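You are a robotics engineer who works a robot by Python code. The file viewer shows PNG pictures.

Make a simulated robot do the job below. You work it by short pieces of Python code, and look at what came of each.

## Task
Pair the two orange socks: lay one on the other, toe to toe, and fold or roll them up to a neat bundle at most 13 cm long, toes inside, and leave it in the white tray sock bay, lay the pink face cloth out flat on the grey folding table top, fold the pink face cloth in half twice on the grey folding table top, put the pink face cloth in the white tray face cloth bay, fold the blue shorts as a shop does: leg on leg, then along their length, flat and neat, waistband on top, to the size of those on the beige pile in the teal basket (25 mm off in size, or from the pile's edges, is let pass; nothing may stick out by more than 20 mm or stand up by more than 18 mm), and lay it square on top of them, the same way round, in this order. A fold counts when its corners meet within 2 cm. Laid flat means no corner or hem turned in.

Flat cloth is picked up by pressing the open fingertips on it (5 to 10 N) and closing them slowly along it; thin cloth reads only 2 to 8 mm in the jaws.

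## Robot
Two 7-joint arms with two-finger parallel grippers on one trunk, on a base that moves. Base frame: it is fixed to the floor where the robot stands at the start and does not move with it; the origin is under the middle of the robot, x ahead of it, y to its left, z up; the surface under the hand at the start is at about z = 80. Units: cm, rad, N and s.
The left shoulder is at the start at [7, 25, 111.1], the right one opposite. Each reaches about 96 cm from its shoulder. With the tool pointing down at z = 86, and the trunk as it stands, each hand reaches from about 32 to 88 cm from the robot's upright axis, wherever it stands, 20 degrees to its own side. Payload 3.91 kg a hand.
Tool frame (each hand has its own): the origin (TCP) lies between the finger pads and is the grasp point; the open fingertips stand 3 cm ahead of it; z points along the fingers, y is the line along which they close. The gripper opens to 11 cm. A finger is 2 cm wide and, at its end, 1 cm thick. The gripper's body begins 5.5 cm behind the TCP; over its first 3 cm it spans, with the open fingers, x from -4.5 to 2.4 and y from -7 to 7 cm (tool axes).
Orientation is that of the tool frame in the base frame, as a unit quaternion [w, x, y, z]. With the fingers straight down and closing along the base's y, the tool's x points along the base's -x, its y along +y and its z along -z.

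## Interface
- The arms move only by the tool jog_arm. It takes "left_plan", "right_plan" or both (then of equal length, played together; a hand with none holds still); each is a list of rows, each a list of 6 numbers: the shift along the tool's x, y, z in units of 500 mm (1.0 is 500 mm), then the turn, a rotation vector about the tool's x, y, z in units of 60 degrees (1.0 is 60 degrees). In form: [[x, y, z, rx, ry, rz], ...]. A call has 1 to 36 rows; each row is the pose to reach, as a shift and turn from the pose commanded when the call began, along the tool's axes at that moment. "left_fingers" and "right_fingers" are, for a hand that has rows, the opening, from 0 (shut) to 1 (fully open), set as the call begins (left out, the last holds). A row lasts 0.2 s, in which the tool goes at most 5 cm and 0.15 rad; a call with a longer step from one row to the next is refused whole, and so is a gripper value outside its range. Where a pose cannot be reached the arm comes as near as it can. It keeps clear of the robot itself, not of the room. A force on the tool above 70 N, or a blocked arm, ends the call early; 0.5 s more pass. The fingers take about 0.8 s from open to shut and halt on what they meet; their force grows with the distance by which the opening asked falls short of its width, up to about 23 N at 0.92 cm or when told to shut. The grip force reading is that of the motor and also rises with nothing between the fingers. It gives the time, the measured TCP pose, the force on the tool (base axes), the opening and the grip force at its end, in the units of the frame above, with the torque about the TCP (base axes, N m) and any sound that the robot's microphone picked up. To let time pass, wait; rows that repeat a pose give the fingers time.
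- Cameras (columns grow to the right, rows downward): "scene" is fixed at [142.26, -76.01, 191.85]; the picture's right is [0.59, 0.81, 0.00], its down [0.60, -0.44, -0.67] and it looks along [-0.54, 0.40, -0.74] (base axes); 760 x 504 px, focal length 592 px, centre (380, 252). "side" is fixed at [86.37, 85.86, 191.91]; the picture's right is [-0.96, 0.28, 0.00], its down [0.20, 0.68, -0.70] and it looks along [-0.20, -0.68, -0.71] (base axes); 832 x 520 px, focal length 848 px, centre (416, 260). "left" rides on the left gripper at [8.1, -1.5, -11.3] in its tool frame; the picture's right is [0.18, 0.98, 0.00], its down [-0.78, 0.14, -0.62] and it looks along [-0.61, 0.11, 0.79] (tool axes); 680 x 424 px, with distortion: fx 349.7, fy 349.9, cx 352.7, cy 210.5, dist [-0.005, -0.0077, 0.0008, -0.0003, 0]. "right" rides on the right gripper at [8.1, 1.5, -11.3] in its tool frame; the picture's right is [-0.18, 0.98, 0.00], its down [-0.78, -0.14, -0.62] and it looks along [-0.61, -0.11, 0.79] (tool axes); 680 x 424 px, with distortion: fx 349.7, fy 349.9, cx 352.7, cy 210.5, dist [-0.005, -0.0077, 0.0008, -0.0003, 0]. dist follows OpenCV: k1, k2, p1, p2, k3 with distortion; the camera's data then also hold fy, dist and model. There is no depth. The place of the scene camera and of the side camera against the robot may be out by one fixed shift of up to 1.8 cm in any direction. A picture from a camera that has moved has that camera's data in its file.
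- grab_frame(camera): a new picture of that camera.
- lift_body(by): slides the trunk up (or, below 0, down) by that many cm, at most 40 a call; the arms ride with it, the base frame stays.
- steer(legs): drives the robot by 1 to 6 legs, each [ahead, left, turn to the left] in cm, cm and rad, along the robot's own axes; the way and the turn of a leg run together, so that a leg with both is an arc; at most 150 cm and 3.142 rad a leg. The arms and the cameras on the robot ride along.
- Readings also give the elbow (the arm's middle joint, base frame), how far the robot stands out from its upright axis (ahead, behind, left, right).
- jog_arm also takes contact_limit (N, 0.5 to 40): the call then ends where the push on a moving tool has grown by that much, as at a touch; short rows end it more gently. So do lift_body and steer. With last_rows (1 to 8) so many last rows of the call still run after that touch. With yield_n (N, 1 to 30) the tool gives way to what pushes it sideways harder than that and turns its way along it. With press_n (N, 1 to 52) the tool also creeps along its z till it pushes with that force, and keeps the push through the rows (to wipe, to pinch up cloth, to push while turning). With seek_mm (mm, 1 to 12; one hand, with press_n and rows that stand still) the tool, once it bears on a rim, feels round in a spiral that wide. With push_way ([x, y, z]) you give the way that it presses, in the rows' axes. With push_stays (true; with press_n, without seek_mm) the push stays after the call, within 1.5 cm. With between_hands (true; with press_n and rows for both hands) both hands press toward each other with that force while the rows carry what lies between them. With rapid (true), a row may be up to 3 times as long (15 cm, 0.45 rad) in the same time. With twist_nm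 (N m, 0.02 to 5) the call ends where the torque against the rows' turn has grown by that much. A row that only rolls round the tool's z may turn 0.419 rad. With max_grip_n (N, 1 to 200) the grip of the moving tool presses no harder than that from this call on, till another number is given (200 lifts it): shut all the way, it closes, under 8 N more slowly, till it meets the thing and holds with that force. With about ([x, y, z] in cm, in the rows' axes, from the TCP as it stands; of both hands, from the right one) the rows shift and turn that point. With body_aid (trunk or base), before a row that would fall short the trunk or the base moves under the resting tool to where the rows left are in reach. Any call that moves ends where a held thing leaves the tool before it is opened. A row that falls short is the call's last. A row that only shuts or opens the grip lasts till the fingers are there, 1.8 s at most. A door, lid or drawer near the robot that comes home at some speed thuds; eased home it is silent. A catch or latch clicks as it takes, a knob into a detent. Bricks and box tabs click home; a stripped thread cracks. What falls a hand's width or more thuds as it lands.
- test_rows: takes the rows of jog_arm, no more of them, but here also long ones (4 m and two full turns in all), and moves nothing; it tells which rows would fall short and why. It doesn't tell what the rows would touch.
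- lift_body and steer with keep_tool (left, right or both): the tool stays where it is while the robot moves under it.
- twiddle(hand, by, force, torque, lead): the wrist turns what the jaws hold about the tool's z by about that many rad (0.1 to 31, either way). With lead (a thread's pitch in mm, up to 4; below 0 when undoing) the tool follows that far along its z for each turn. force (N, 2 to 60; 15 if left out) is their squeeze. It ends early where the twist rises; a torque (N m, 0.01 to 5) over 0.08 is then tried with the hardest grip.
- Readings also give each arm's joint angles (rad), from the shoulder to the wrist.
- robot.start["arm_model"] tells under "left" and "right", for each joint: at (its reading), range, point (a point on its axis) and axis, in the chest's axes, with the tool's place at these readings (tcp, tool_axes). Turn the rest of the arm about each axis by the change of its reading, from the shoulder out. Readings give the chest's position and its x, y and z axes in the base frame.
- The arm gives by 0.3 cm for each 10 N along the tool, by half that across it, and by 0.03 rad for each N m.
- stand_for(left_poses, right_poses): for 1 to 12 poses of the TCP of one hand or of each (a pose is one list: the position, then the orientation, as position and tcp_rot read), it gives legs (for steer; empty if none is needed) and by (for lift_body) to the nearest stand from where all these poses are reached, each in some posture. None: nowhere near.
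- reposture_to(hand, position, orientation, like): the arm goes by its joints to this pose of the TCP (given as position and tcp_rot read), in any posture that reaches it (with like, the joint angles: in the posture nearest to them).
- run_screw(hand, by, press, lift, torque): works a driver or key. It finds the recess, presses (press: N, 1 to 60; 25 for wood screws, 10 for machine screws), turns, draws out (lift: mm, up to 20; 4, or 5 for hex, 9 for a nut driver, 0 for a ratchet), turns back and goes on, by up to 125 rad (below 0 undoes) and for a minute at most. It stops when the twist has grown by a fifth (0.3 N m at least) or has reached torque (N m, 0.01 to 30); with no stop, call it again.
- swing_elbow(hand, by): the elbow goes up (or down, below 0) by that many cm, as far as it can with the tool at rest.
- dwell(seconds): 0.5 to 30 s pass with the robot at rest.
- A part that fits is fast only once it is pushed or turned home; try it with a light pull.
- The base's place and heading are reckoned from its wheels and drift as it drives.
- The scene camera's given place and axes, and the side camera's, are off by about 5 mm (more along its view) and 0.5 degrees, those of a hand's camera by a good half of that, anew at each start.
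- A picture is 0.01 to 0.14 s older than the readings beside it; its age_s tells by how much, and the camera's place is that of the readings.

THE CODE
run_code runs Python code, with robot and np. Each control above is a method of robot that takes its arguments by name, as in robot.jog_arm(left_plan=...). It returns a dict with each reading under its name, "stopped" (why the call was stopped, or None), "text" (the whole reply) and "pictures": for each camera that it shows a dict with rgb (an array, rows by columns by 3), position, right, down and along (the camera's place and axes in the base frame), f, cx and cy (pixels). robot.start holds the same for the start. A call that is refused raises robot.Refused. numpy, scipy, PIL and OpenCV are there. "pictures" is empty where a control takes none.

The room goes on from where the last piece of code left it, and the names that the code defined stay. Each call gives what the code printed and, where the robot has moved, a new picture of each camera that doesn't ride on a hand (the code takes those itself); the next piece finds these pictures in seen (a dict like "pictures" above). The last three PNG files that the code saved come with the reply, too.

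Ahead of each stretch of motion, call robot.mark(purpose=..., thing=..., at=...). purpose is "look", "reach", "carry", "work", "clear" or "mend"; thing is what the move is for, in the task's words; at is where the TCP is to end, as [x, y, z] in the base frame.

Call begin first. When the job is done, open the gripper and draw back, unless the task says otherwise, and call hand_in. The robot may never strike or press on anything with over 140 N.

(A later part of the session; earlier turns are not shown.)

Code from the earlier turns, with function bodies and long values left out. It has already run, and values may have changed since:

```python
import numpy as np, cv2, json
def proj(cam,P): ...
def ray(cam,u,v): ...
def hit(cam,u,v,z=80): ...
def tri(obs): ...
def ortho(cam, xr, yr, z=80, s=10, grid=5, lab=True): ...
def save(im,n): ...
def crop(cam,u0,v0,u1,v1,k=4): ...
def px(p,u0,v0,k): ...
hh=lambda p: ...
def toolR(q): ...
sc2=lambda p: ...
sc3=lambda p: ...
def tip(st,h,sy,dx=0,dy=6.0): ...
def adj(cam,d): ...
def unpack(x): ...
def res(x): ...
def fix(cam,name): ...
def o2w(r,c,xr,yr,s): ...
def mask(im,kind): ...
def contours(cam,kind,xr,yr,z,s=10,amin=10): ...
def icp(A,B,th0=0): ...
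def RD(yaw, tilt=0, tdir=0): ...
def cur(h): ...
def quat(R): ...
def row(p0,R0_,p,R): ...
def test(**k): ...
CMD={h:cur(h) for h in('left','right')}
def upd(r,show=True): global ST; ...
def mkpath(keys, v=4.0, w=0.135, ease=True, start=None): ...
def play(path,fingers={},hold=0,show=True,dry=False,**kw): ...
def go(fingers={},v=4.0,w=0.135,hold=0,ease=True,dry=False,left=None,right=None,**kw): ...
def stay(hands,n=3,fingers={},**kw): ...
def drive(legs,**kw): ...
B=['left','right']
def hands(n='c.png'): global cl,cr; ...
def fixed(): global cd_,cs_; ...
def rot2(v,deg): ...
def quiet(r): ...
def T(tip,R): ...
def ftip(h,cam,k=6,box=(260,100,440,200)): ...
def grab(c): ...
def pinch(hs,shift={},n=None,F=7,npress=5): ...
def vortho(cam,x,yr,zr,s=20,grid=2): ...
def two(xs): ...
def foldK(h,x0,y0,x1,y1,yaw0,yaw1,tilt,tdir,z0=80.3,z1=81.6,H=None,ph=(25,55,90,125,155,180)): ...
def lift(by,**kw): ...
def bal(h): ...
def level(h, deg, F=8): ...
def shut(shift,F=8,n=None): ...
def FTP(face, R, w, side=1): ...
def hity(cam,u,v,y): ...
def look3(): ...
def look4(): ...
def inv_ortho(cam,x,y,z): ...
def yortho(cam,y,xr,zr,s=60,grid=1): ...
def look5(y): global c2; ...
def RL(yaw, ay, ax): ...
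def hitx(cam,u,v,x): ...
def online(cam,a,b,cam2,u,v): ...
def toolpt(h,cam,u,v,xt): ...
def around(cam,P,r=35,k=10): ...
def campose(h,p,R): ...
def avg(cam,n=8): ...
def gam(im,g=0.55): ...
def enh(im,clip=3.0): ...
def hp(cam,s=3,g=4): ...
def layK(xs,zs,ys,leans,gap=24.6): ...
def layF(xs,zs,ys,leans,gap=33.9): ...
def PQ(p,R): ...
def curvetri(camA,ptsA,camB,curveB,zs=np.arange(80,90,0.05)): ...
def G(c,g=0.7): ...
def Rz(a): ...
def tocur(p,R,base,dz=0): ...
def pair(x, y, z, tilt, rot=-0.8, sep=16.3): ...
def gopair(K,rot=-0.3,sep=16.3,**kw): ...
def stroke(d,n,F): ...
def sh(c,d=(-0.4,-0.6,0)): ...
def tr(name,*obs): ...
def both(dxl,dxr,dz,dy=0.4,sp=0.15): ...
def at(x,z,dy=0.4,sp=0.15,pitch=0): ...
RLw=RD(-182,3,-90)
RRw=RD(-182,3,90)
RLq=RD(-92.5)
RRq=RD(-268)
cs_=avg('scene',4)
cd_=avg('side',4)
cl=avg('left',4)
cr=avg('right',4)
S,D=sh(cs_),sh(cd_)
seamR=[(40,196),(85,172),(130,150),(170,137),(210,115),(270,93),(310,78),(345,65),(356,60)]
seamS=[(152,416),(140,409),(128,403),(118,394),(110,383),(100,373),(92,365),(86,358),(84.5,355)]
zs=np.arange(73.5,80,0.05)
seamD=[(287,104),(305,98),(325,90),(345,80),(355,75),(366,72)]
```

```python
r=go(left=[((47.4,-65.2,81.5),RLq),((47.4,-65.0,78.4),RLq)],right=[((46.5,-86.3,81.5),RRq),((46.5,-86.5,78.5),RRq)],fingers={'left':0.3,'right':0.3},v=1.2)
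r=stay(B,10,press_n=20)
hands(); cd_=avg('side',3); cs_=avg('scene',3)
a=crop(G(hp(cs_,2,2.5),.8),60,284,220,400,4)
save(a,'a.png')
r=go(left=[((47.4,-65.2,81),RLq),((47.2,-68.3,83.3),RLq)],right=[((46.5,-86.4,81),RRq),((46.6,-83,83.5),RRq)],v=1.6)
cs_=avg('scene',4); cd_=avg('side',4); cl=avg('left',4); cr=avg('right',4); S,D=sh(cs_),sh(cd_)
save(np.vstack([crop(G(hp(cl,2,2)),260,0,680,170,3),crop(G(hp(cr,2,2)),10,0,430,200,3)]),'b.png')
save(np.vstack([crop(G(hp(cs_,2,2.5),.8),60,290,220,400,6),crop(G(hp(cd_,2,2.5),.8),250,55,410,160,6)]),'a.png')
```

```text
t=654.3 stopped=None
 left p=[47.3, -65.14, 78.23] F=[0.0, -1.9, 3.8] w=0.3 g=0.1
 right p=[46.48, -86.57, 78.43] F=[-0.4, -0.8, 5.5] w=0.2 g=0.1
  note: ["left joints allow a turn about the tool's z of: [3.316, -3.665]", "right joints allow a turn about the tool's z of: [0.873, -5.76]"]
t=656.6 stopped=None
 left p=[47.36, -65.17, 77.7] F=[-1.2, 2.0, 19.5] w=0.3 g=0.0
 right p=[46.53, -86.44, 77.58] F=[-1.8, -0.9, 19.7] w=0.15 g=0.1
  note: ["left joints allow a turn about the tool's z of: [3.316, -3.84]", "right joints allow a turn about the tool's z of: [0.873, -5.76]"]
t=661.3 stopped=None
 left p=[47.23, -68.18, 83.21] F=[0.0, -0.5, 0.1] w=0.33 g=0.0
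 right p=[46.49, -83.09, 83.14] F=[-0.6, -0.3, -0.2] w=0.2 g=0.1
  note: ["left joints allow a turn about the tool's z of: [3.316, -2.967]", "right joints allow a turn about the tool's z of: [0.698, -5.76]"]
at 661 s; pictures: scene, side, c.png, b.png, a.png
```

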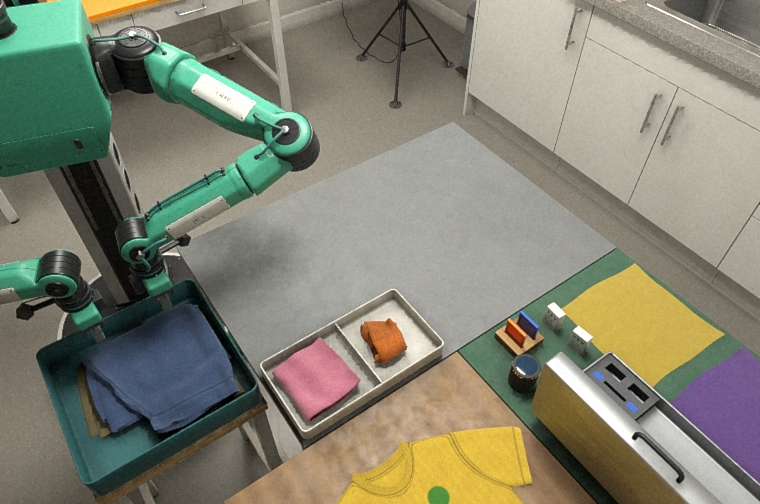

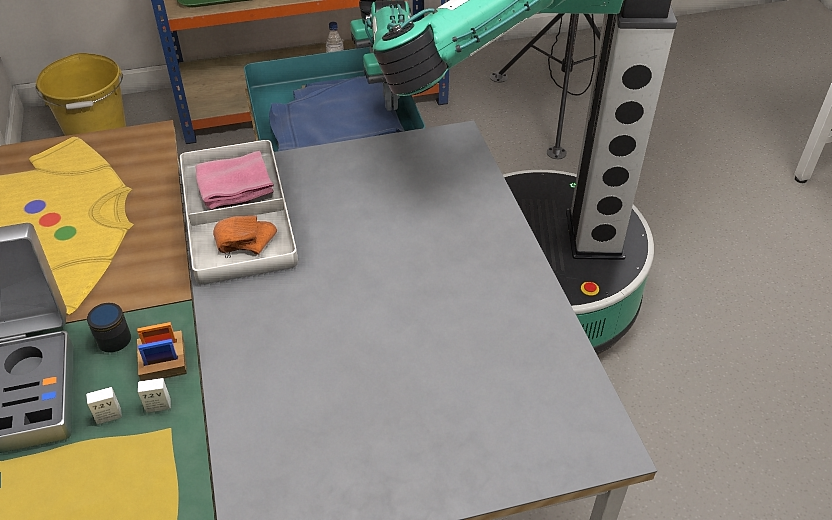

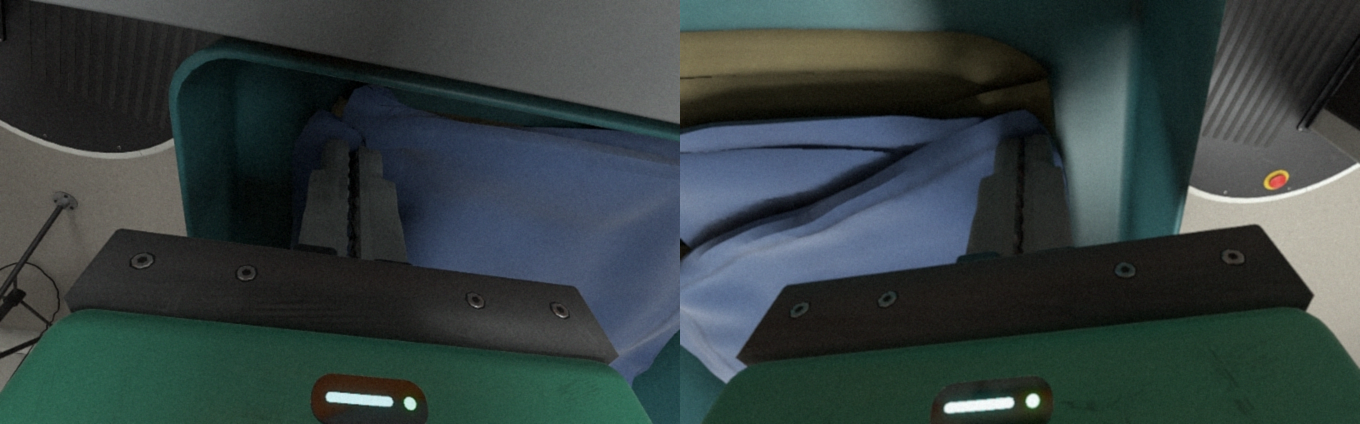

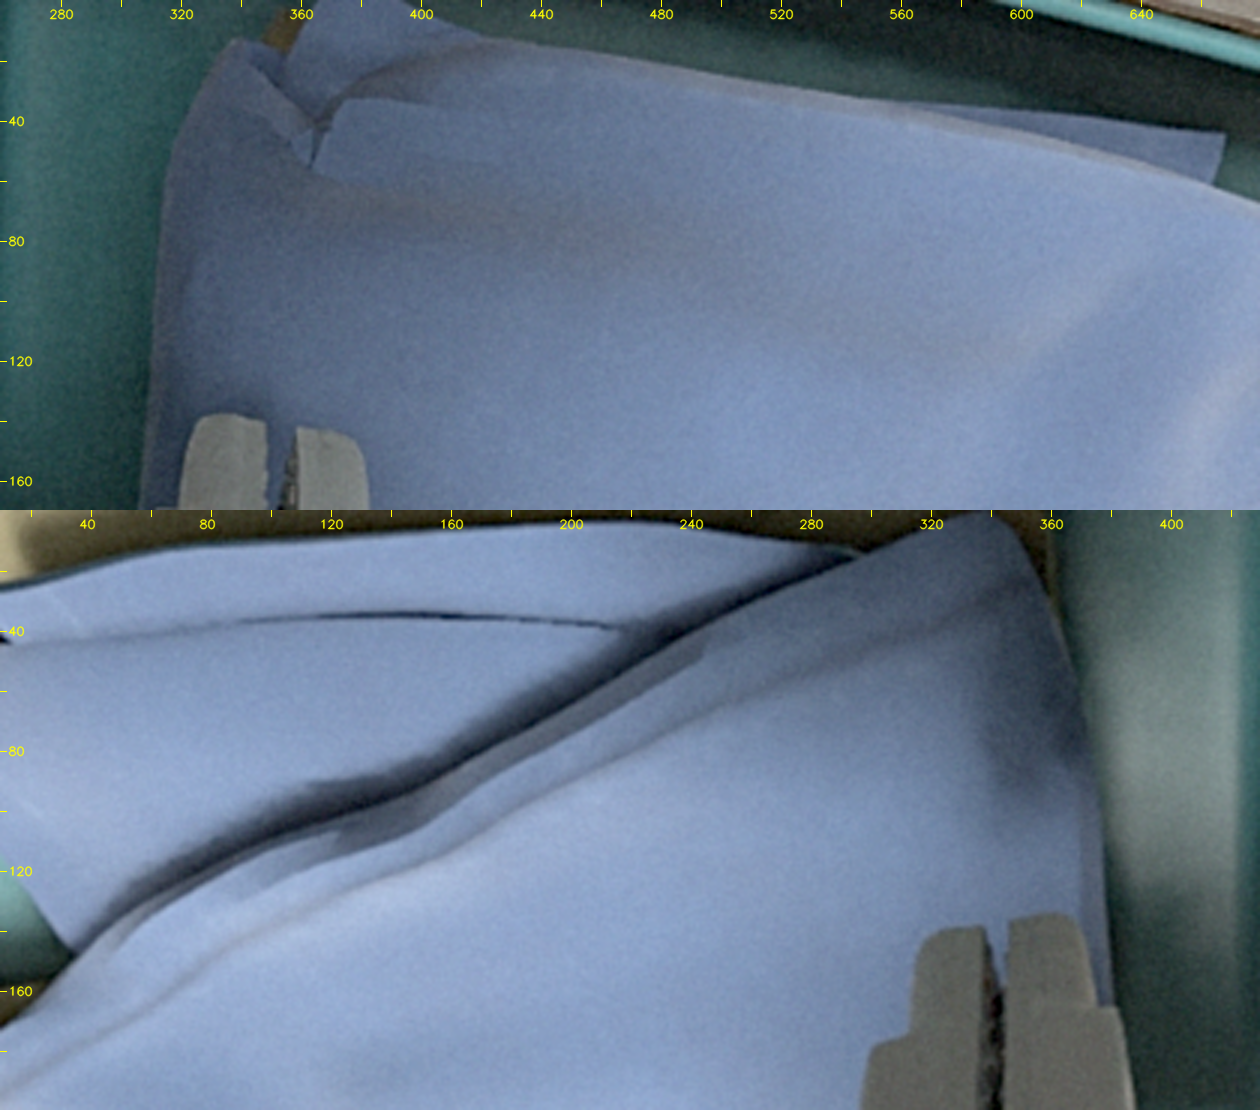

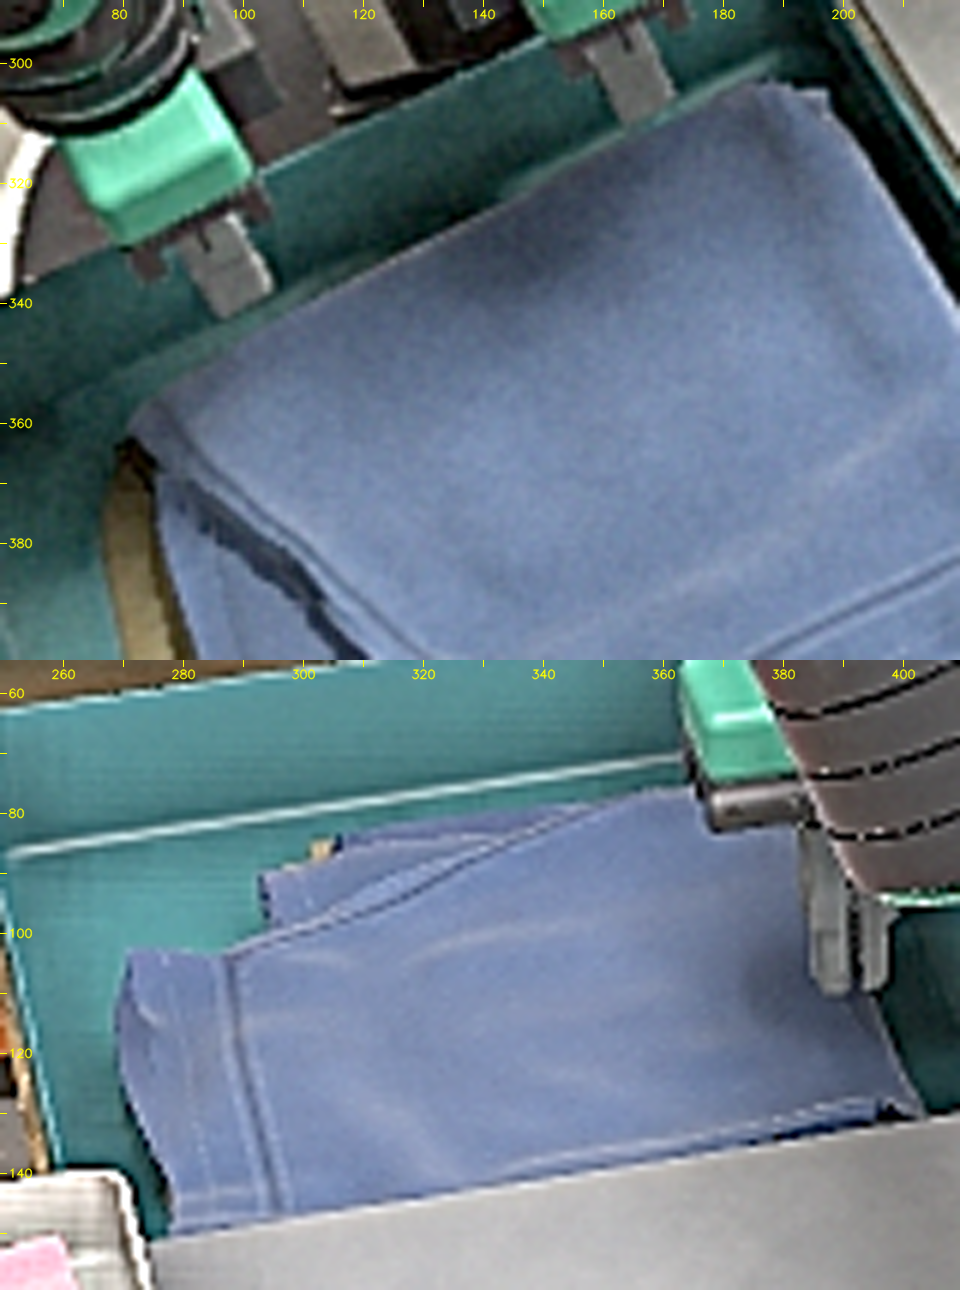

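```python
def pat(l,r_,F=20,n=7,hop=True):
    L=[((*CMD['left'][0][:2],80.8),RLq),((*l,81.3),RLq)] if hop else [((*l,81.3),RLq)]
    Rr=[((*CMD['right'][0][:2],81.0),RRq),((*r_,81.5),RRq)] if hop else [((*r_,81.5),RRq)]
    kw=dict(left=L+[((*l,78.4),RLq)],right=Rr+[((*r_,78.55),RRq)])
    t=go(dry=True,**kw)
    assert 'every row' in t['text']
    go(v=1.6,**kw); return stay(B,n,press_n=F)
pat((46.9,-69.2),(46.5,-82.4),hop=False)
pat((46.8,-73.4),(48.2,-86.9))
pat((48.6,-64.2),(46.6,-77.9))
robot.mark(purpose='clear',thing='blue shorts: lift off the fold',at=[47,-64.5,86])
r=go(left=[((48.6,-64.2,81),RLq),((47,-65,85),RLq)],right=[((46.6,-78,81),RRq),((46.5,-85.5,85.3),RRq)],v=2)
cs_=avg('scene',6); cd_=avg('side',6); cl=avg('left',4); cr=avg('right',4); S,D=sh(cs_),sh(cd_)
save(np.vstack([crop(G(hp(cl,2,2)),260,0,680,170,3),crop(G(hp(cr,2,2)),10,0,430,230,3)]),'b.png')
save(crop(G(hp(cs_,2,2.5),.8),50,284,280,474,5),'a.png')
save(crop(G(hp(cd_,2,2.5),.8),250,55,410,160,8),'c.png')
```

```text
3 rows: every row is in reach
t=662.7 stopped=None
 left p=[46.91, -69.14, 78.21] F=[0.4, -1.0, 1.0] w=0.33 g=0.1
 right p=[46.44, -82.47, 78.17] F=[-0.7, 0.3, 2.4] w=0.2 g=0.1
  note: ["left joints allow a turn about the tool's z of: [3.316, -3.491]", "right joints allow a turn about the tool's z of: [0.873, -5.76]"]
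t=664.4 stopped=None
 left p=[46.9, -69.2, 77.62] F=[0.2, 0.9, 19.6] w=0.33 g=0.1
 right p=[46.46, -82.46, 77.73] F=[-2.1, -1.5, 23.1] w=0.15 g=0.0
  note: ["left joints allow a turn about the tool's z of: [3.491, -3.665]", "right joints allow a turn about the tool's z of: [0.873, -5.76]"]
5 rows: every row is in reach
t=666.9 stopped=None
 left p=[46.79, -73.35, 78.32] F=[0.4, -0.8, 1.9] w=0.33 g=0.0
 right p=[48.17, -86.97, 78.49] F=[-0.3, -0.6, 1.4] w=0.2 g=0.1
  note: ["left joints allow a turn about the tool's z of: [3.491, -3.491]", "right joints allow a turn about the tool's z of: [1.047, -5.76]"]
t=668.5 stopped=None
 left p=[46.79, -73.41, 77.62] F=[-0.3, 2.1, 19.4] w=0.33 g=0.1
 right p=[48.19, -86.9, 77.68] F=[-1.4, -3.1, 21.1] w=0.2 g=0.1
  note: ["left joints allow a turn about the tool's z of: [3.491, -3.665]", "right joints allow a turn about the tool's z of: [1.047, -5.76]"]
6 rows: every row is in reach
t=671.6 stopped=None
 left p=[48.59, -64.16, 78.28] F=[-0.3, -0.6, 3.7] w=0.3 g=0.0
 right p=[46.55, -77.91, 78.43] F=[0.0, -0.1, 1.6] w=0.2 g=0.1
  note: ["left joints allow a turn about the tool's z of: [3.316, -3.142]", "right joints allow a turn about the tool's z of: [0.873, -5.934]"]
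t=673.3 stopped=None
 left p=[48.52, -64.15, 77.88] F=[-2.3, 1.3, 19.1] w=0.3 g=0.1
 right p=[46.61, -77.89, 77.78] F=[-1.5, -1.7, 18.4] w=0.17 g=0.0
  note: ["left joints allow a turn about the tool's z of: [3.316, -3.142]", "right joints allow a turn about the tool's z of: [0.873, -5.934]"]
t=675.4 stopped=None
 left p=[47.05, -64.99, 84.9] F=[0.2, -0.2, 0.2] w=0.33 g=0.0
 right p=[46.5, -85.53, 85.1] F=[-0.1, -0.1, -0.3] w=0.2 g=0.1
  note: ["left joints allow a turn about the tool's z of: [3.316, -2.967]", "right joints allow a turn about the tool's z of: [0.524, -5.76]"]
at 675 s; pictures: scene, side, b.png, a.png, c.png
```

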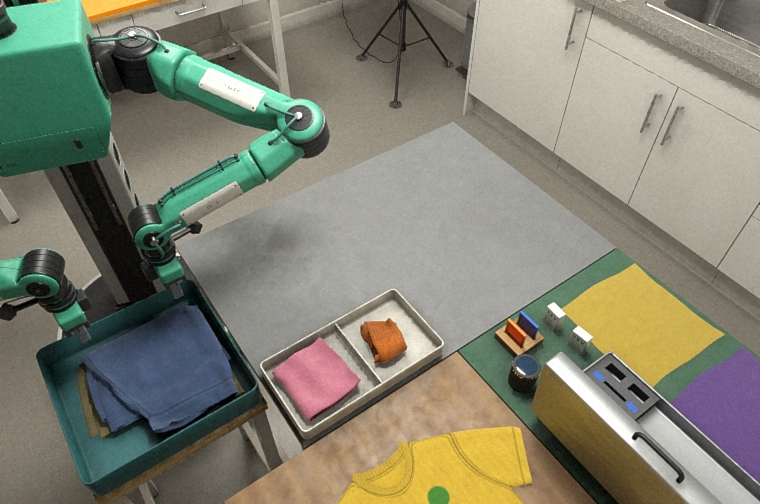

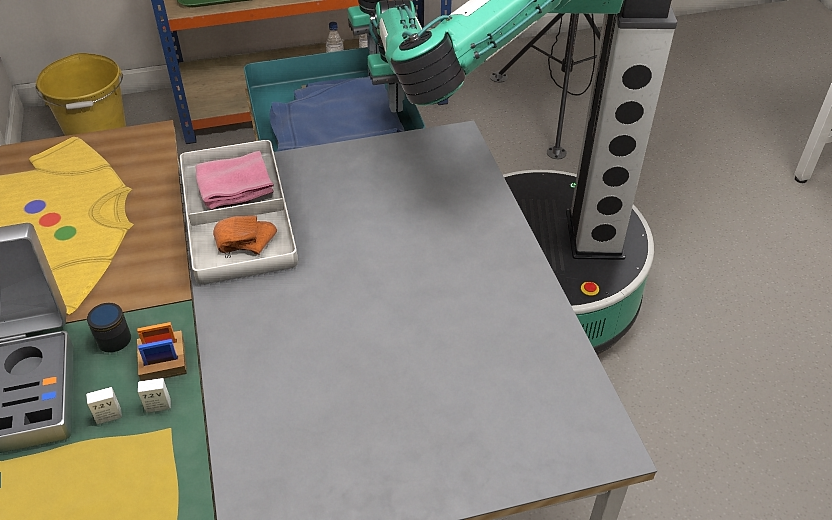

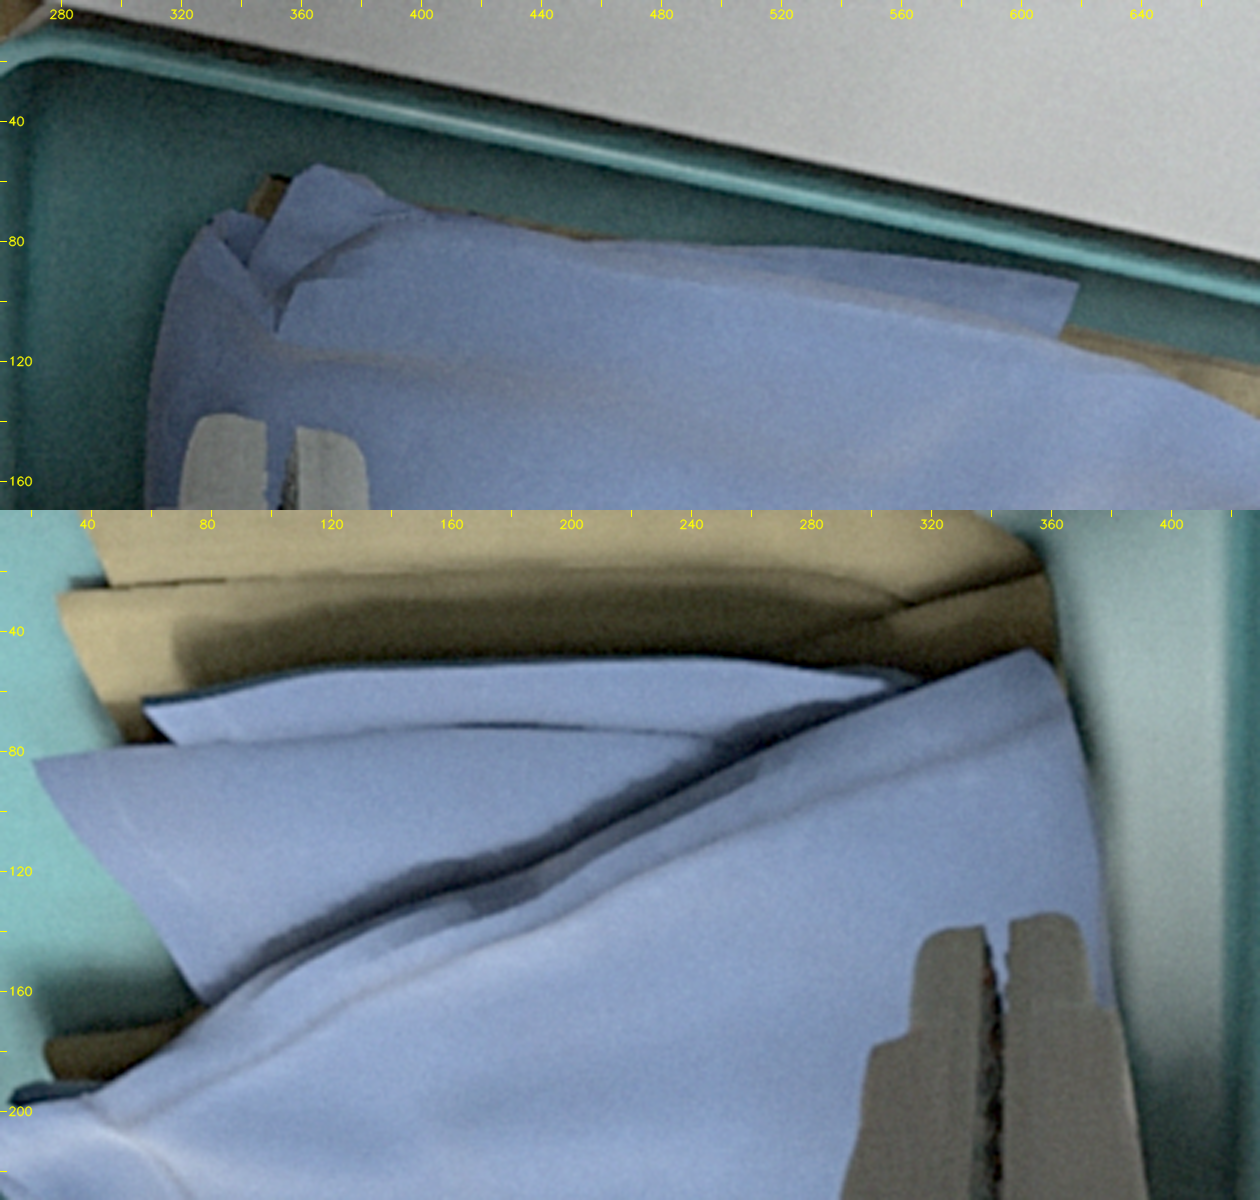

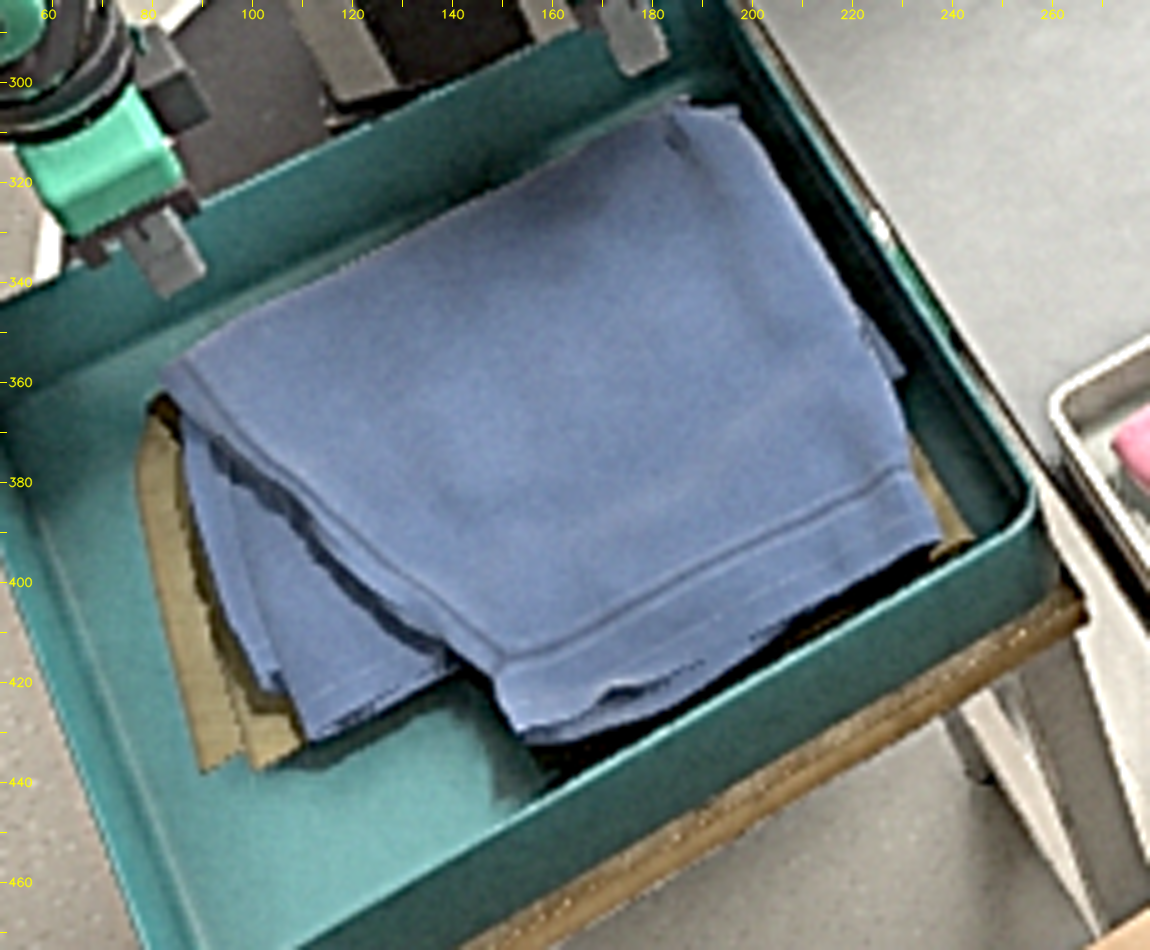

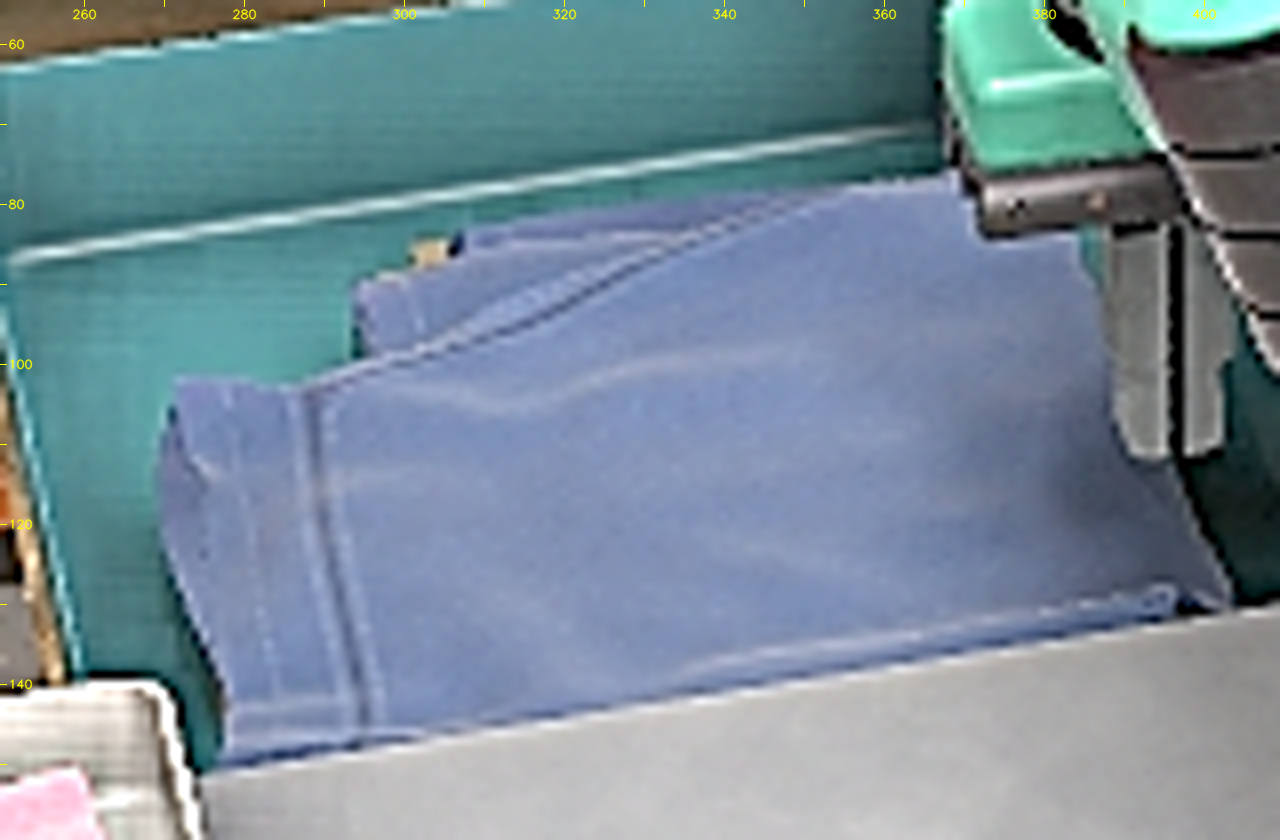

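```python
seamR=[(50,205),(90,183),(130,162),(190,140),(230,116),(280,96),(320,83),(360,68)]
seamD=[(289,103),(305,98),(318,93),(330,87),(345,81),(357,78),(369,76.5)]
print(curvetri(cr,seamR,D,seamD,zs))
pts={}
def tp(name,*obs):
    p,e=tri(list(obs)); pts[name]=p; print(name,np.round(p,1),e)
tp('waist R',(S,154.5,430.5),(D,271.3,102))
tp('kink',(S,173,420),(D,275,114))
tp('waist L',(S,237.7,392),(D,277,148))
tp('hem top outer',(cr,21,83),(S,112,431.5)); tp('hem top outer2',(D,294,89.5),(S,112,431.5))
tp('hem bottom outer',(cr,57,63),(S,101.5,421.5))
tp('hem inner',(cl,619,94),(S,230.5,358.5))
tp('crotch tip',(cl,366,54),(S,197,304.7))
tp('crotch near',(cl,333,70),(S,187,302.7))
tp('crotch top',(cl,358,95),(S,185,309))
tp('fold R',(cr,353,46),(S,81.5,359.5))
tp('pile hem',(cr,30,28),(S,101,437)); tp('pile hem low',(cr,38,0),(S,92,432))
print('pile fold L',np.round(hit(cl,350,58,73.4),1),'pile fold R',np.round(hit(cr,357,20,73.3),1))
print('crest',[np.round(hit(cl,*uv,75.3),1).tolist() for uv in [(325,78),(313,105),(308,150)]],[np.round(hit(cr,*uv,75.3),1).tolist() for uv in [(362,58),(372,95),(380,150)]])
print('left edge',curvetri(cl,[(400,70),(450,81),(500,90),(560,101),(612,112),(650,125),(678,139)],S,[(197,307),(203,316),(210,328),(218,342),(226,357),(231,368),(232,378),(237.7,392)],zs))
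save(np.hstack([ortho(G(hp(cl,2,2)),(40,78),(-84,-56),75,22),ortho(G(hp(cr,2,2)),(40,78),(-97,-69),75,22)]),'a.png')
save(np.hstack([ortho(G(hp(S,2,2.5)),(38,80),(-98,-56),75.5,16),ortho(G(hp(D,2,2.5)),(38,80),(-98,-56),75.5,16)]),'b.png')
```

```text
[([68.9, -81.7, 76.6], 1.7), ([65.3, -82.8, 76.1], 0.1), ([61.6, -83.9, 76.1], 0.1), ([56.4, -85.2, 76.9], 0.1), ([53.5, -86.3, 76.8], 0.1), ([50.3, -87.0, 76.6], 0.1), ([47.9, -87.3, 76.2], 0.7), ([45.5, -87.7, 75.8], 9.9)]
waist R [ 72.6 -82.4  76.7] [0.09, 0.09]
kink [ 72.4 -78.5  76.1] [0.0, 0.0]
waist L [ 74.4 -64.9  76.5] [0.36, 0.36]
hem top outer [ 66.5 -89.6  74.8] [0.01, 0.01]
hem top outer2 [ 66.2 -89.6  74.4] [0.05, 0.05]
hem bottom outer [ 63.3 -90.4  75.1] [0.08, 0.08]
hem inner [ 64.6 -62.1  73.6] [0.17, 0.17]
crotch tip [ 47.5 -61.8  75.3] [0.03, 0.03]
crotch near [ 45.6 -63.2  75.2] [0.33, 0.33]
crotch top [ 47.3 -64.4  75.4] [0.33, 0.33]
fold R [ 45.9 -88.9  75. ] [0.19, 0.19]
pile hem [ 65.3 -92.1  73.1] [0.11, 0.11]
pile hem low [ 63.4 -93.3  73.5] [0.22, 0.22]
pile fold L [ 46.7 -62.6  73.4] pile fold R [ 45.4 -89.7  73.3]
crest [[45.3, -63.4, 75.3], [44.7, -65.1, 75.3], [44.6, -68.2, 75.3]] [[45.4, -88.1, 75.3], [45.0, -85.8, 75.3], [44.9, -82.0, 75.3]]
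left edge [([49.5, -62.2, 75.9], 0.1), ([52.3, -62.2, 76.4], 0.1), ([55.3, -62.3, 76.4], 0.1), ([59.1, -62.5, 76.3], 0.1), ([62.6, -62.7, 76.2], 0.1), ([64.7, -62.9, 77.0], 0.1), ([65.7, -63.1, 78.2], 0.1)]
at 675 s; pictures: a.png, b.png
```

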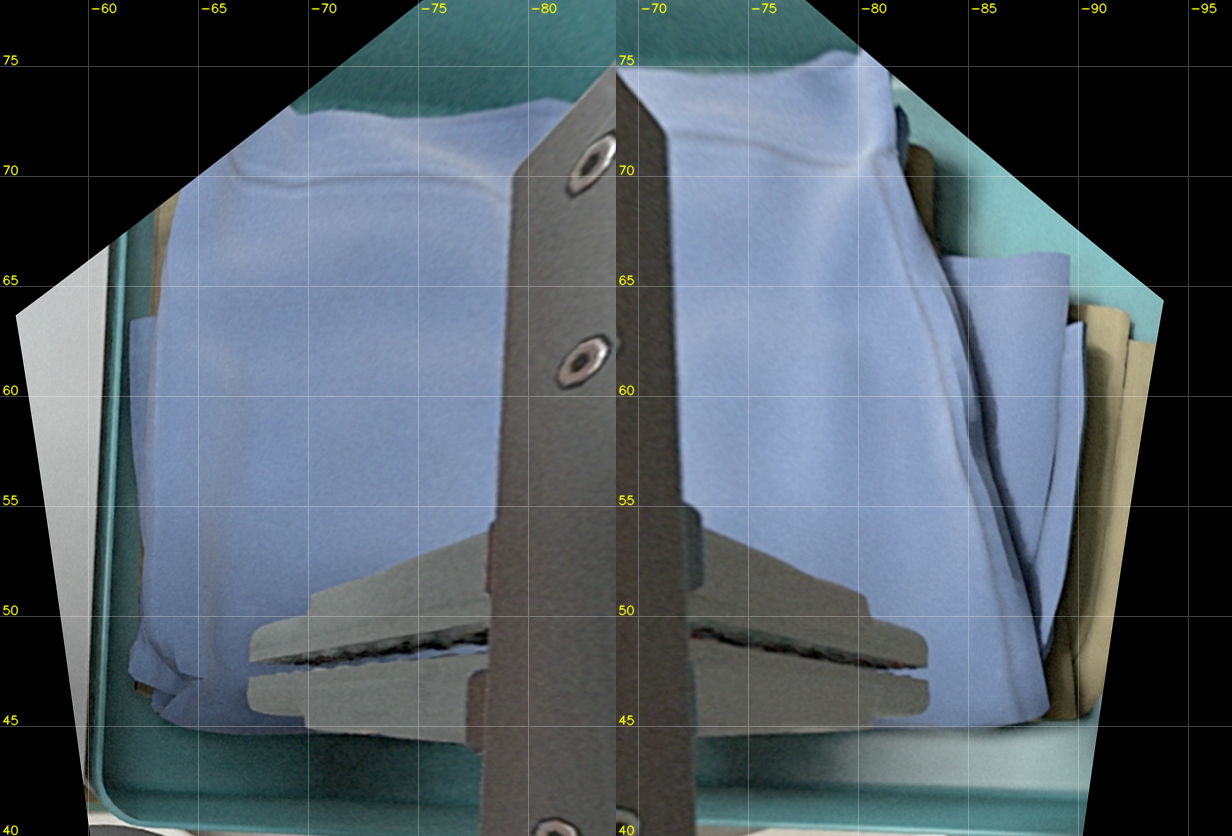

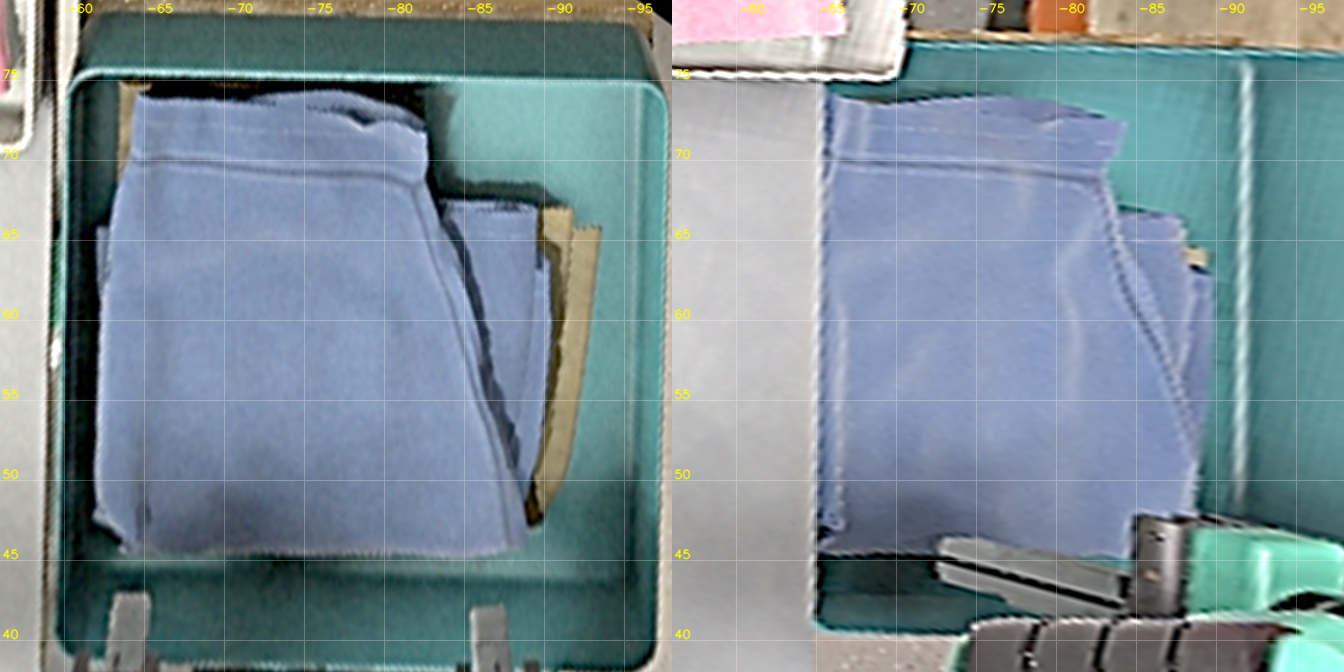

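```python
cs_,cd_=avg('scene',10),avg('side',10)
save(np.vstack([cv2.resize(cs_['rgb'],(1140,756)),cv2.resize(cd_['rgb'],(1140,712))]),'a.png')
a=crop(G(hp(cs_,2,2.5),.8),50,284,280,474,5); b=crop(G(hp(cd_,2,2.5),.8),250,55,410,160,7)
W=max(a.shape[1],b.shape[1])
pad=lambda im: np.pad(im,((0,0),(0,W-im.shape[1]),(0,0)))
save(np.vstack([pad(a),pad(b)]),'b.png')
hands('c.png')
```

```text
at 675 s; pictures: a.png, b.png, c.png
```

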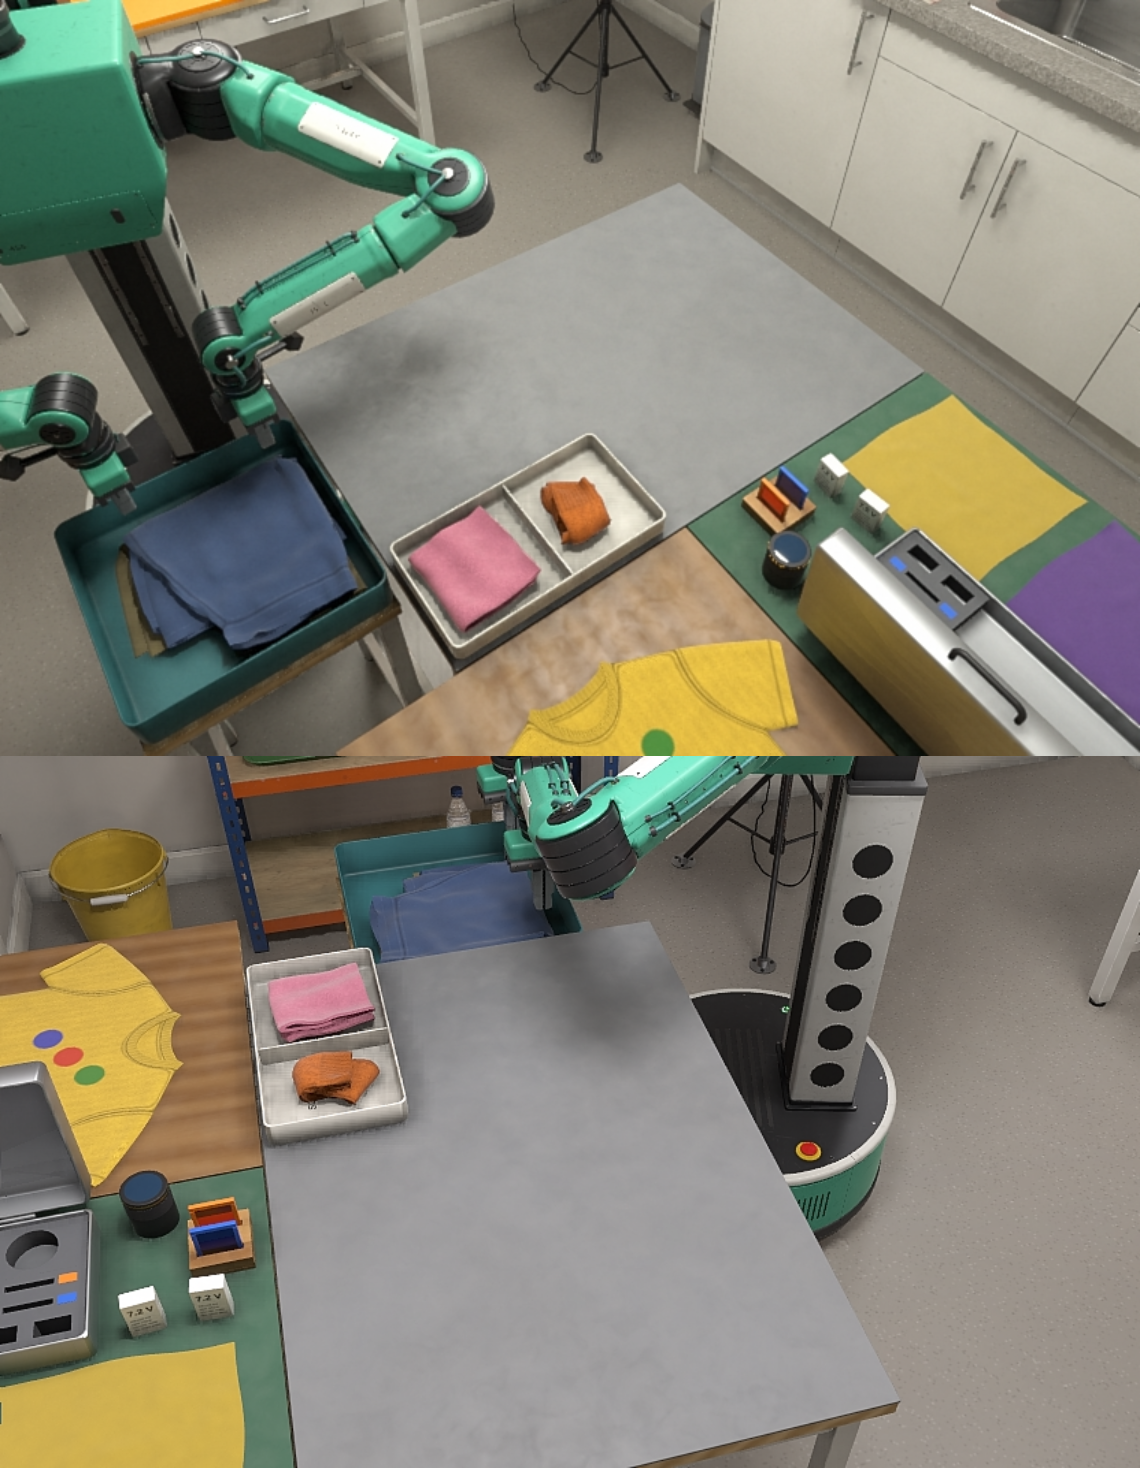

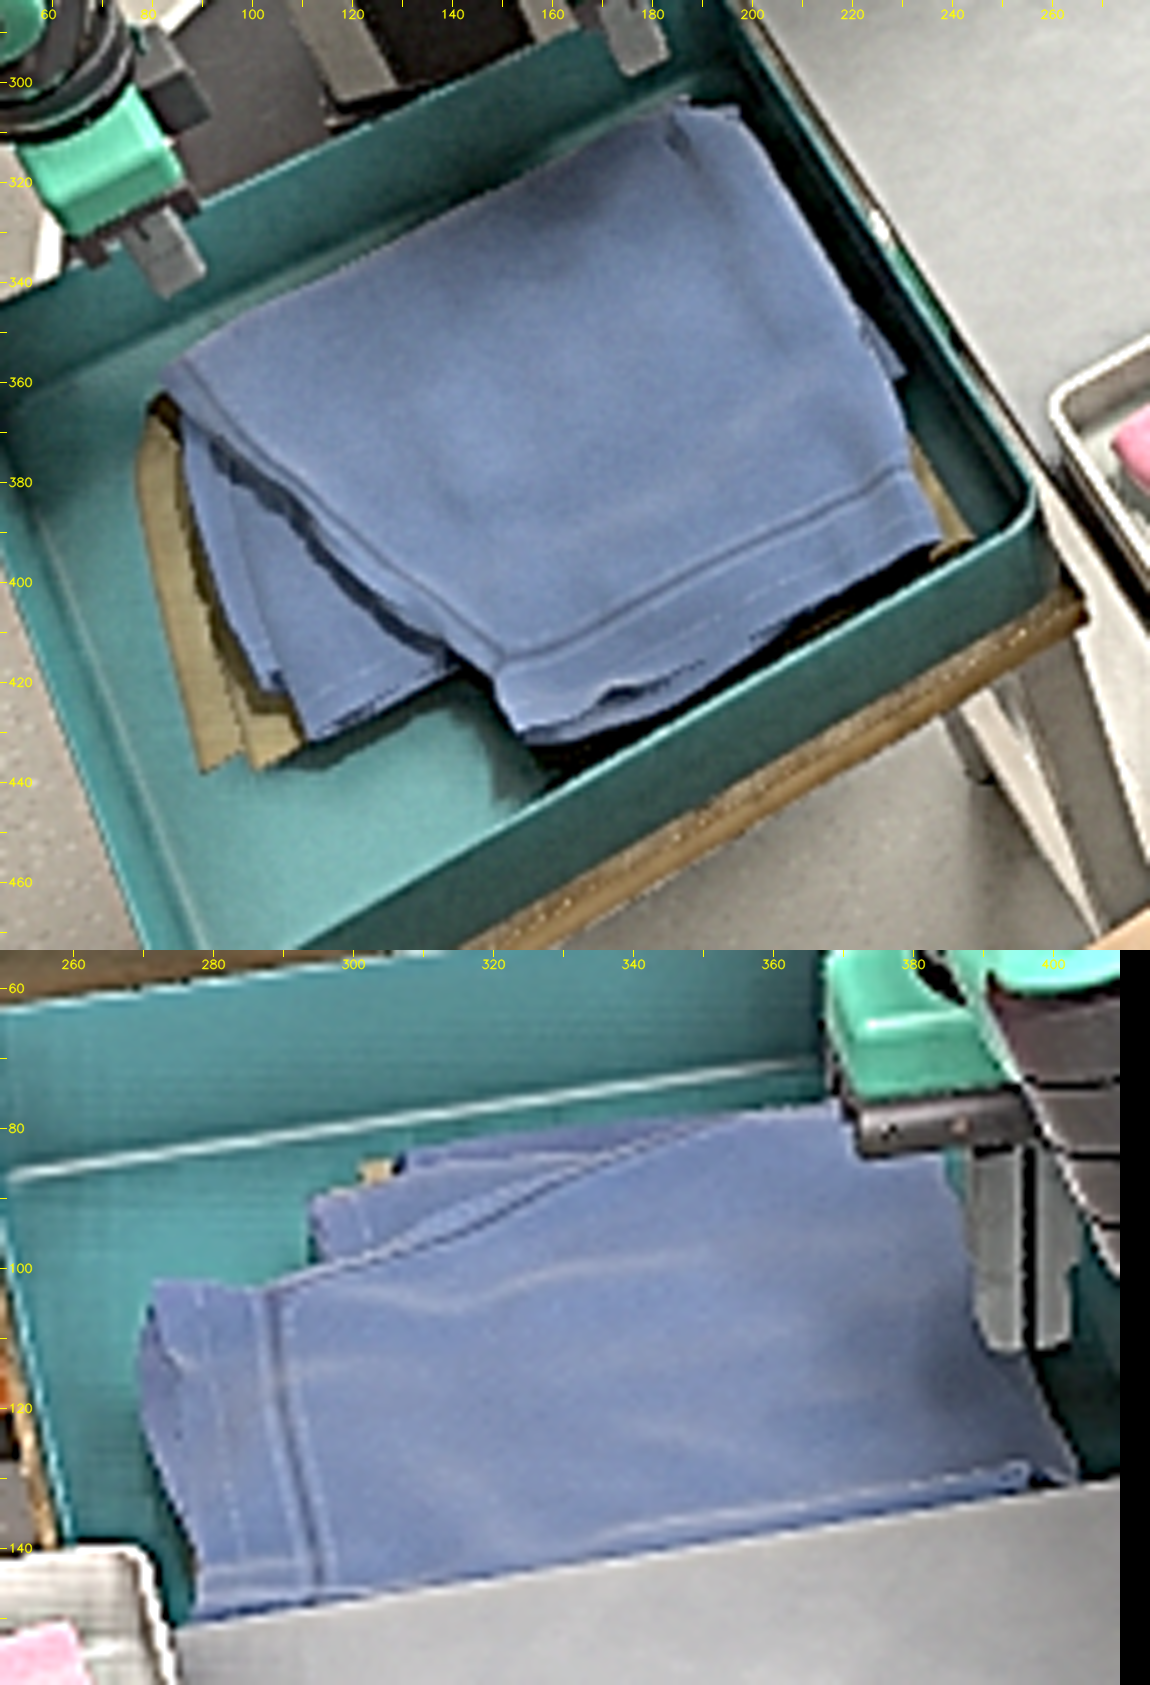

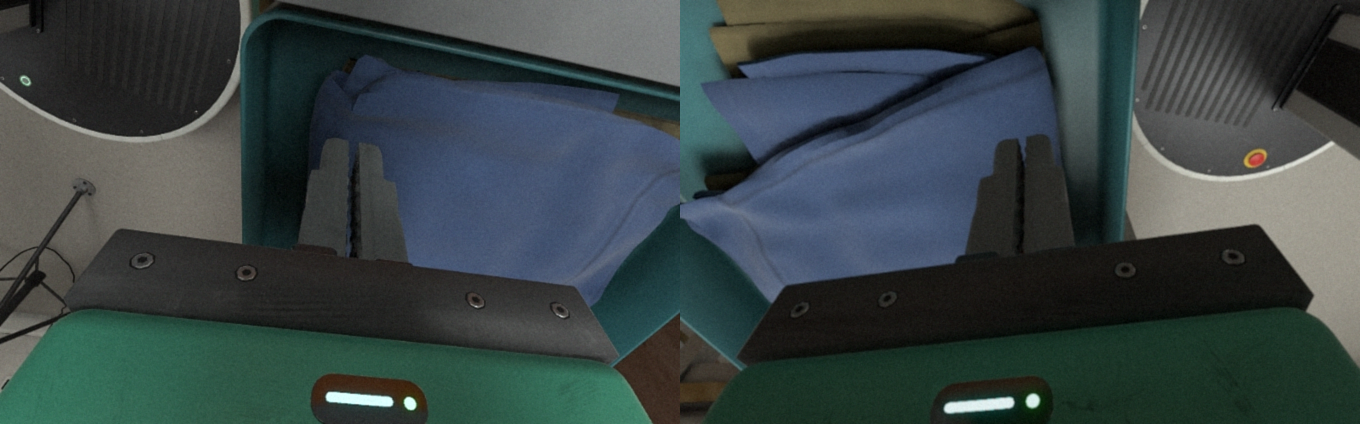

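```python
S=sh(cs_);D=sh(cd_)
o1=ortho(G(hp(S,2,2.5),.8),(36,84),(-104,-54),z=78.8,s=16,grid=2)
o2=ortho(G(hp(S,2,2.5),.8),(36,84),(-104,-54),z=74.3,s=16,grid=2)
save(np.hstack([o1,o2]),'a.png')
cr=avg('right',10);cl=avg('left',10)
save(crop(G(cr,.6),0,0,420,260,4),'b.png')
save(crop(G(cl,.6),280,0,680,260,4),'c.png')
```

```text
at 675 s; pictures: a.png, b.png, c.png
```

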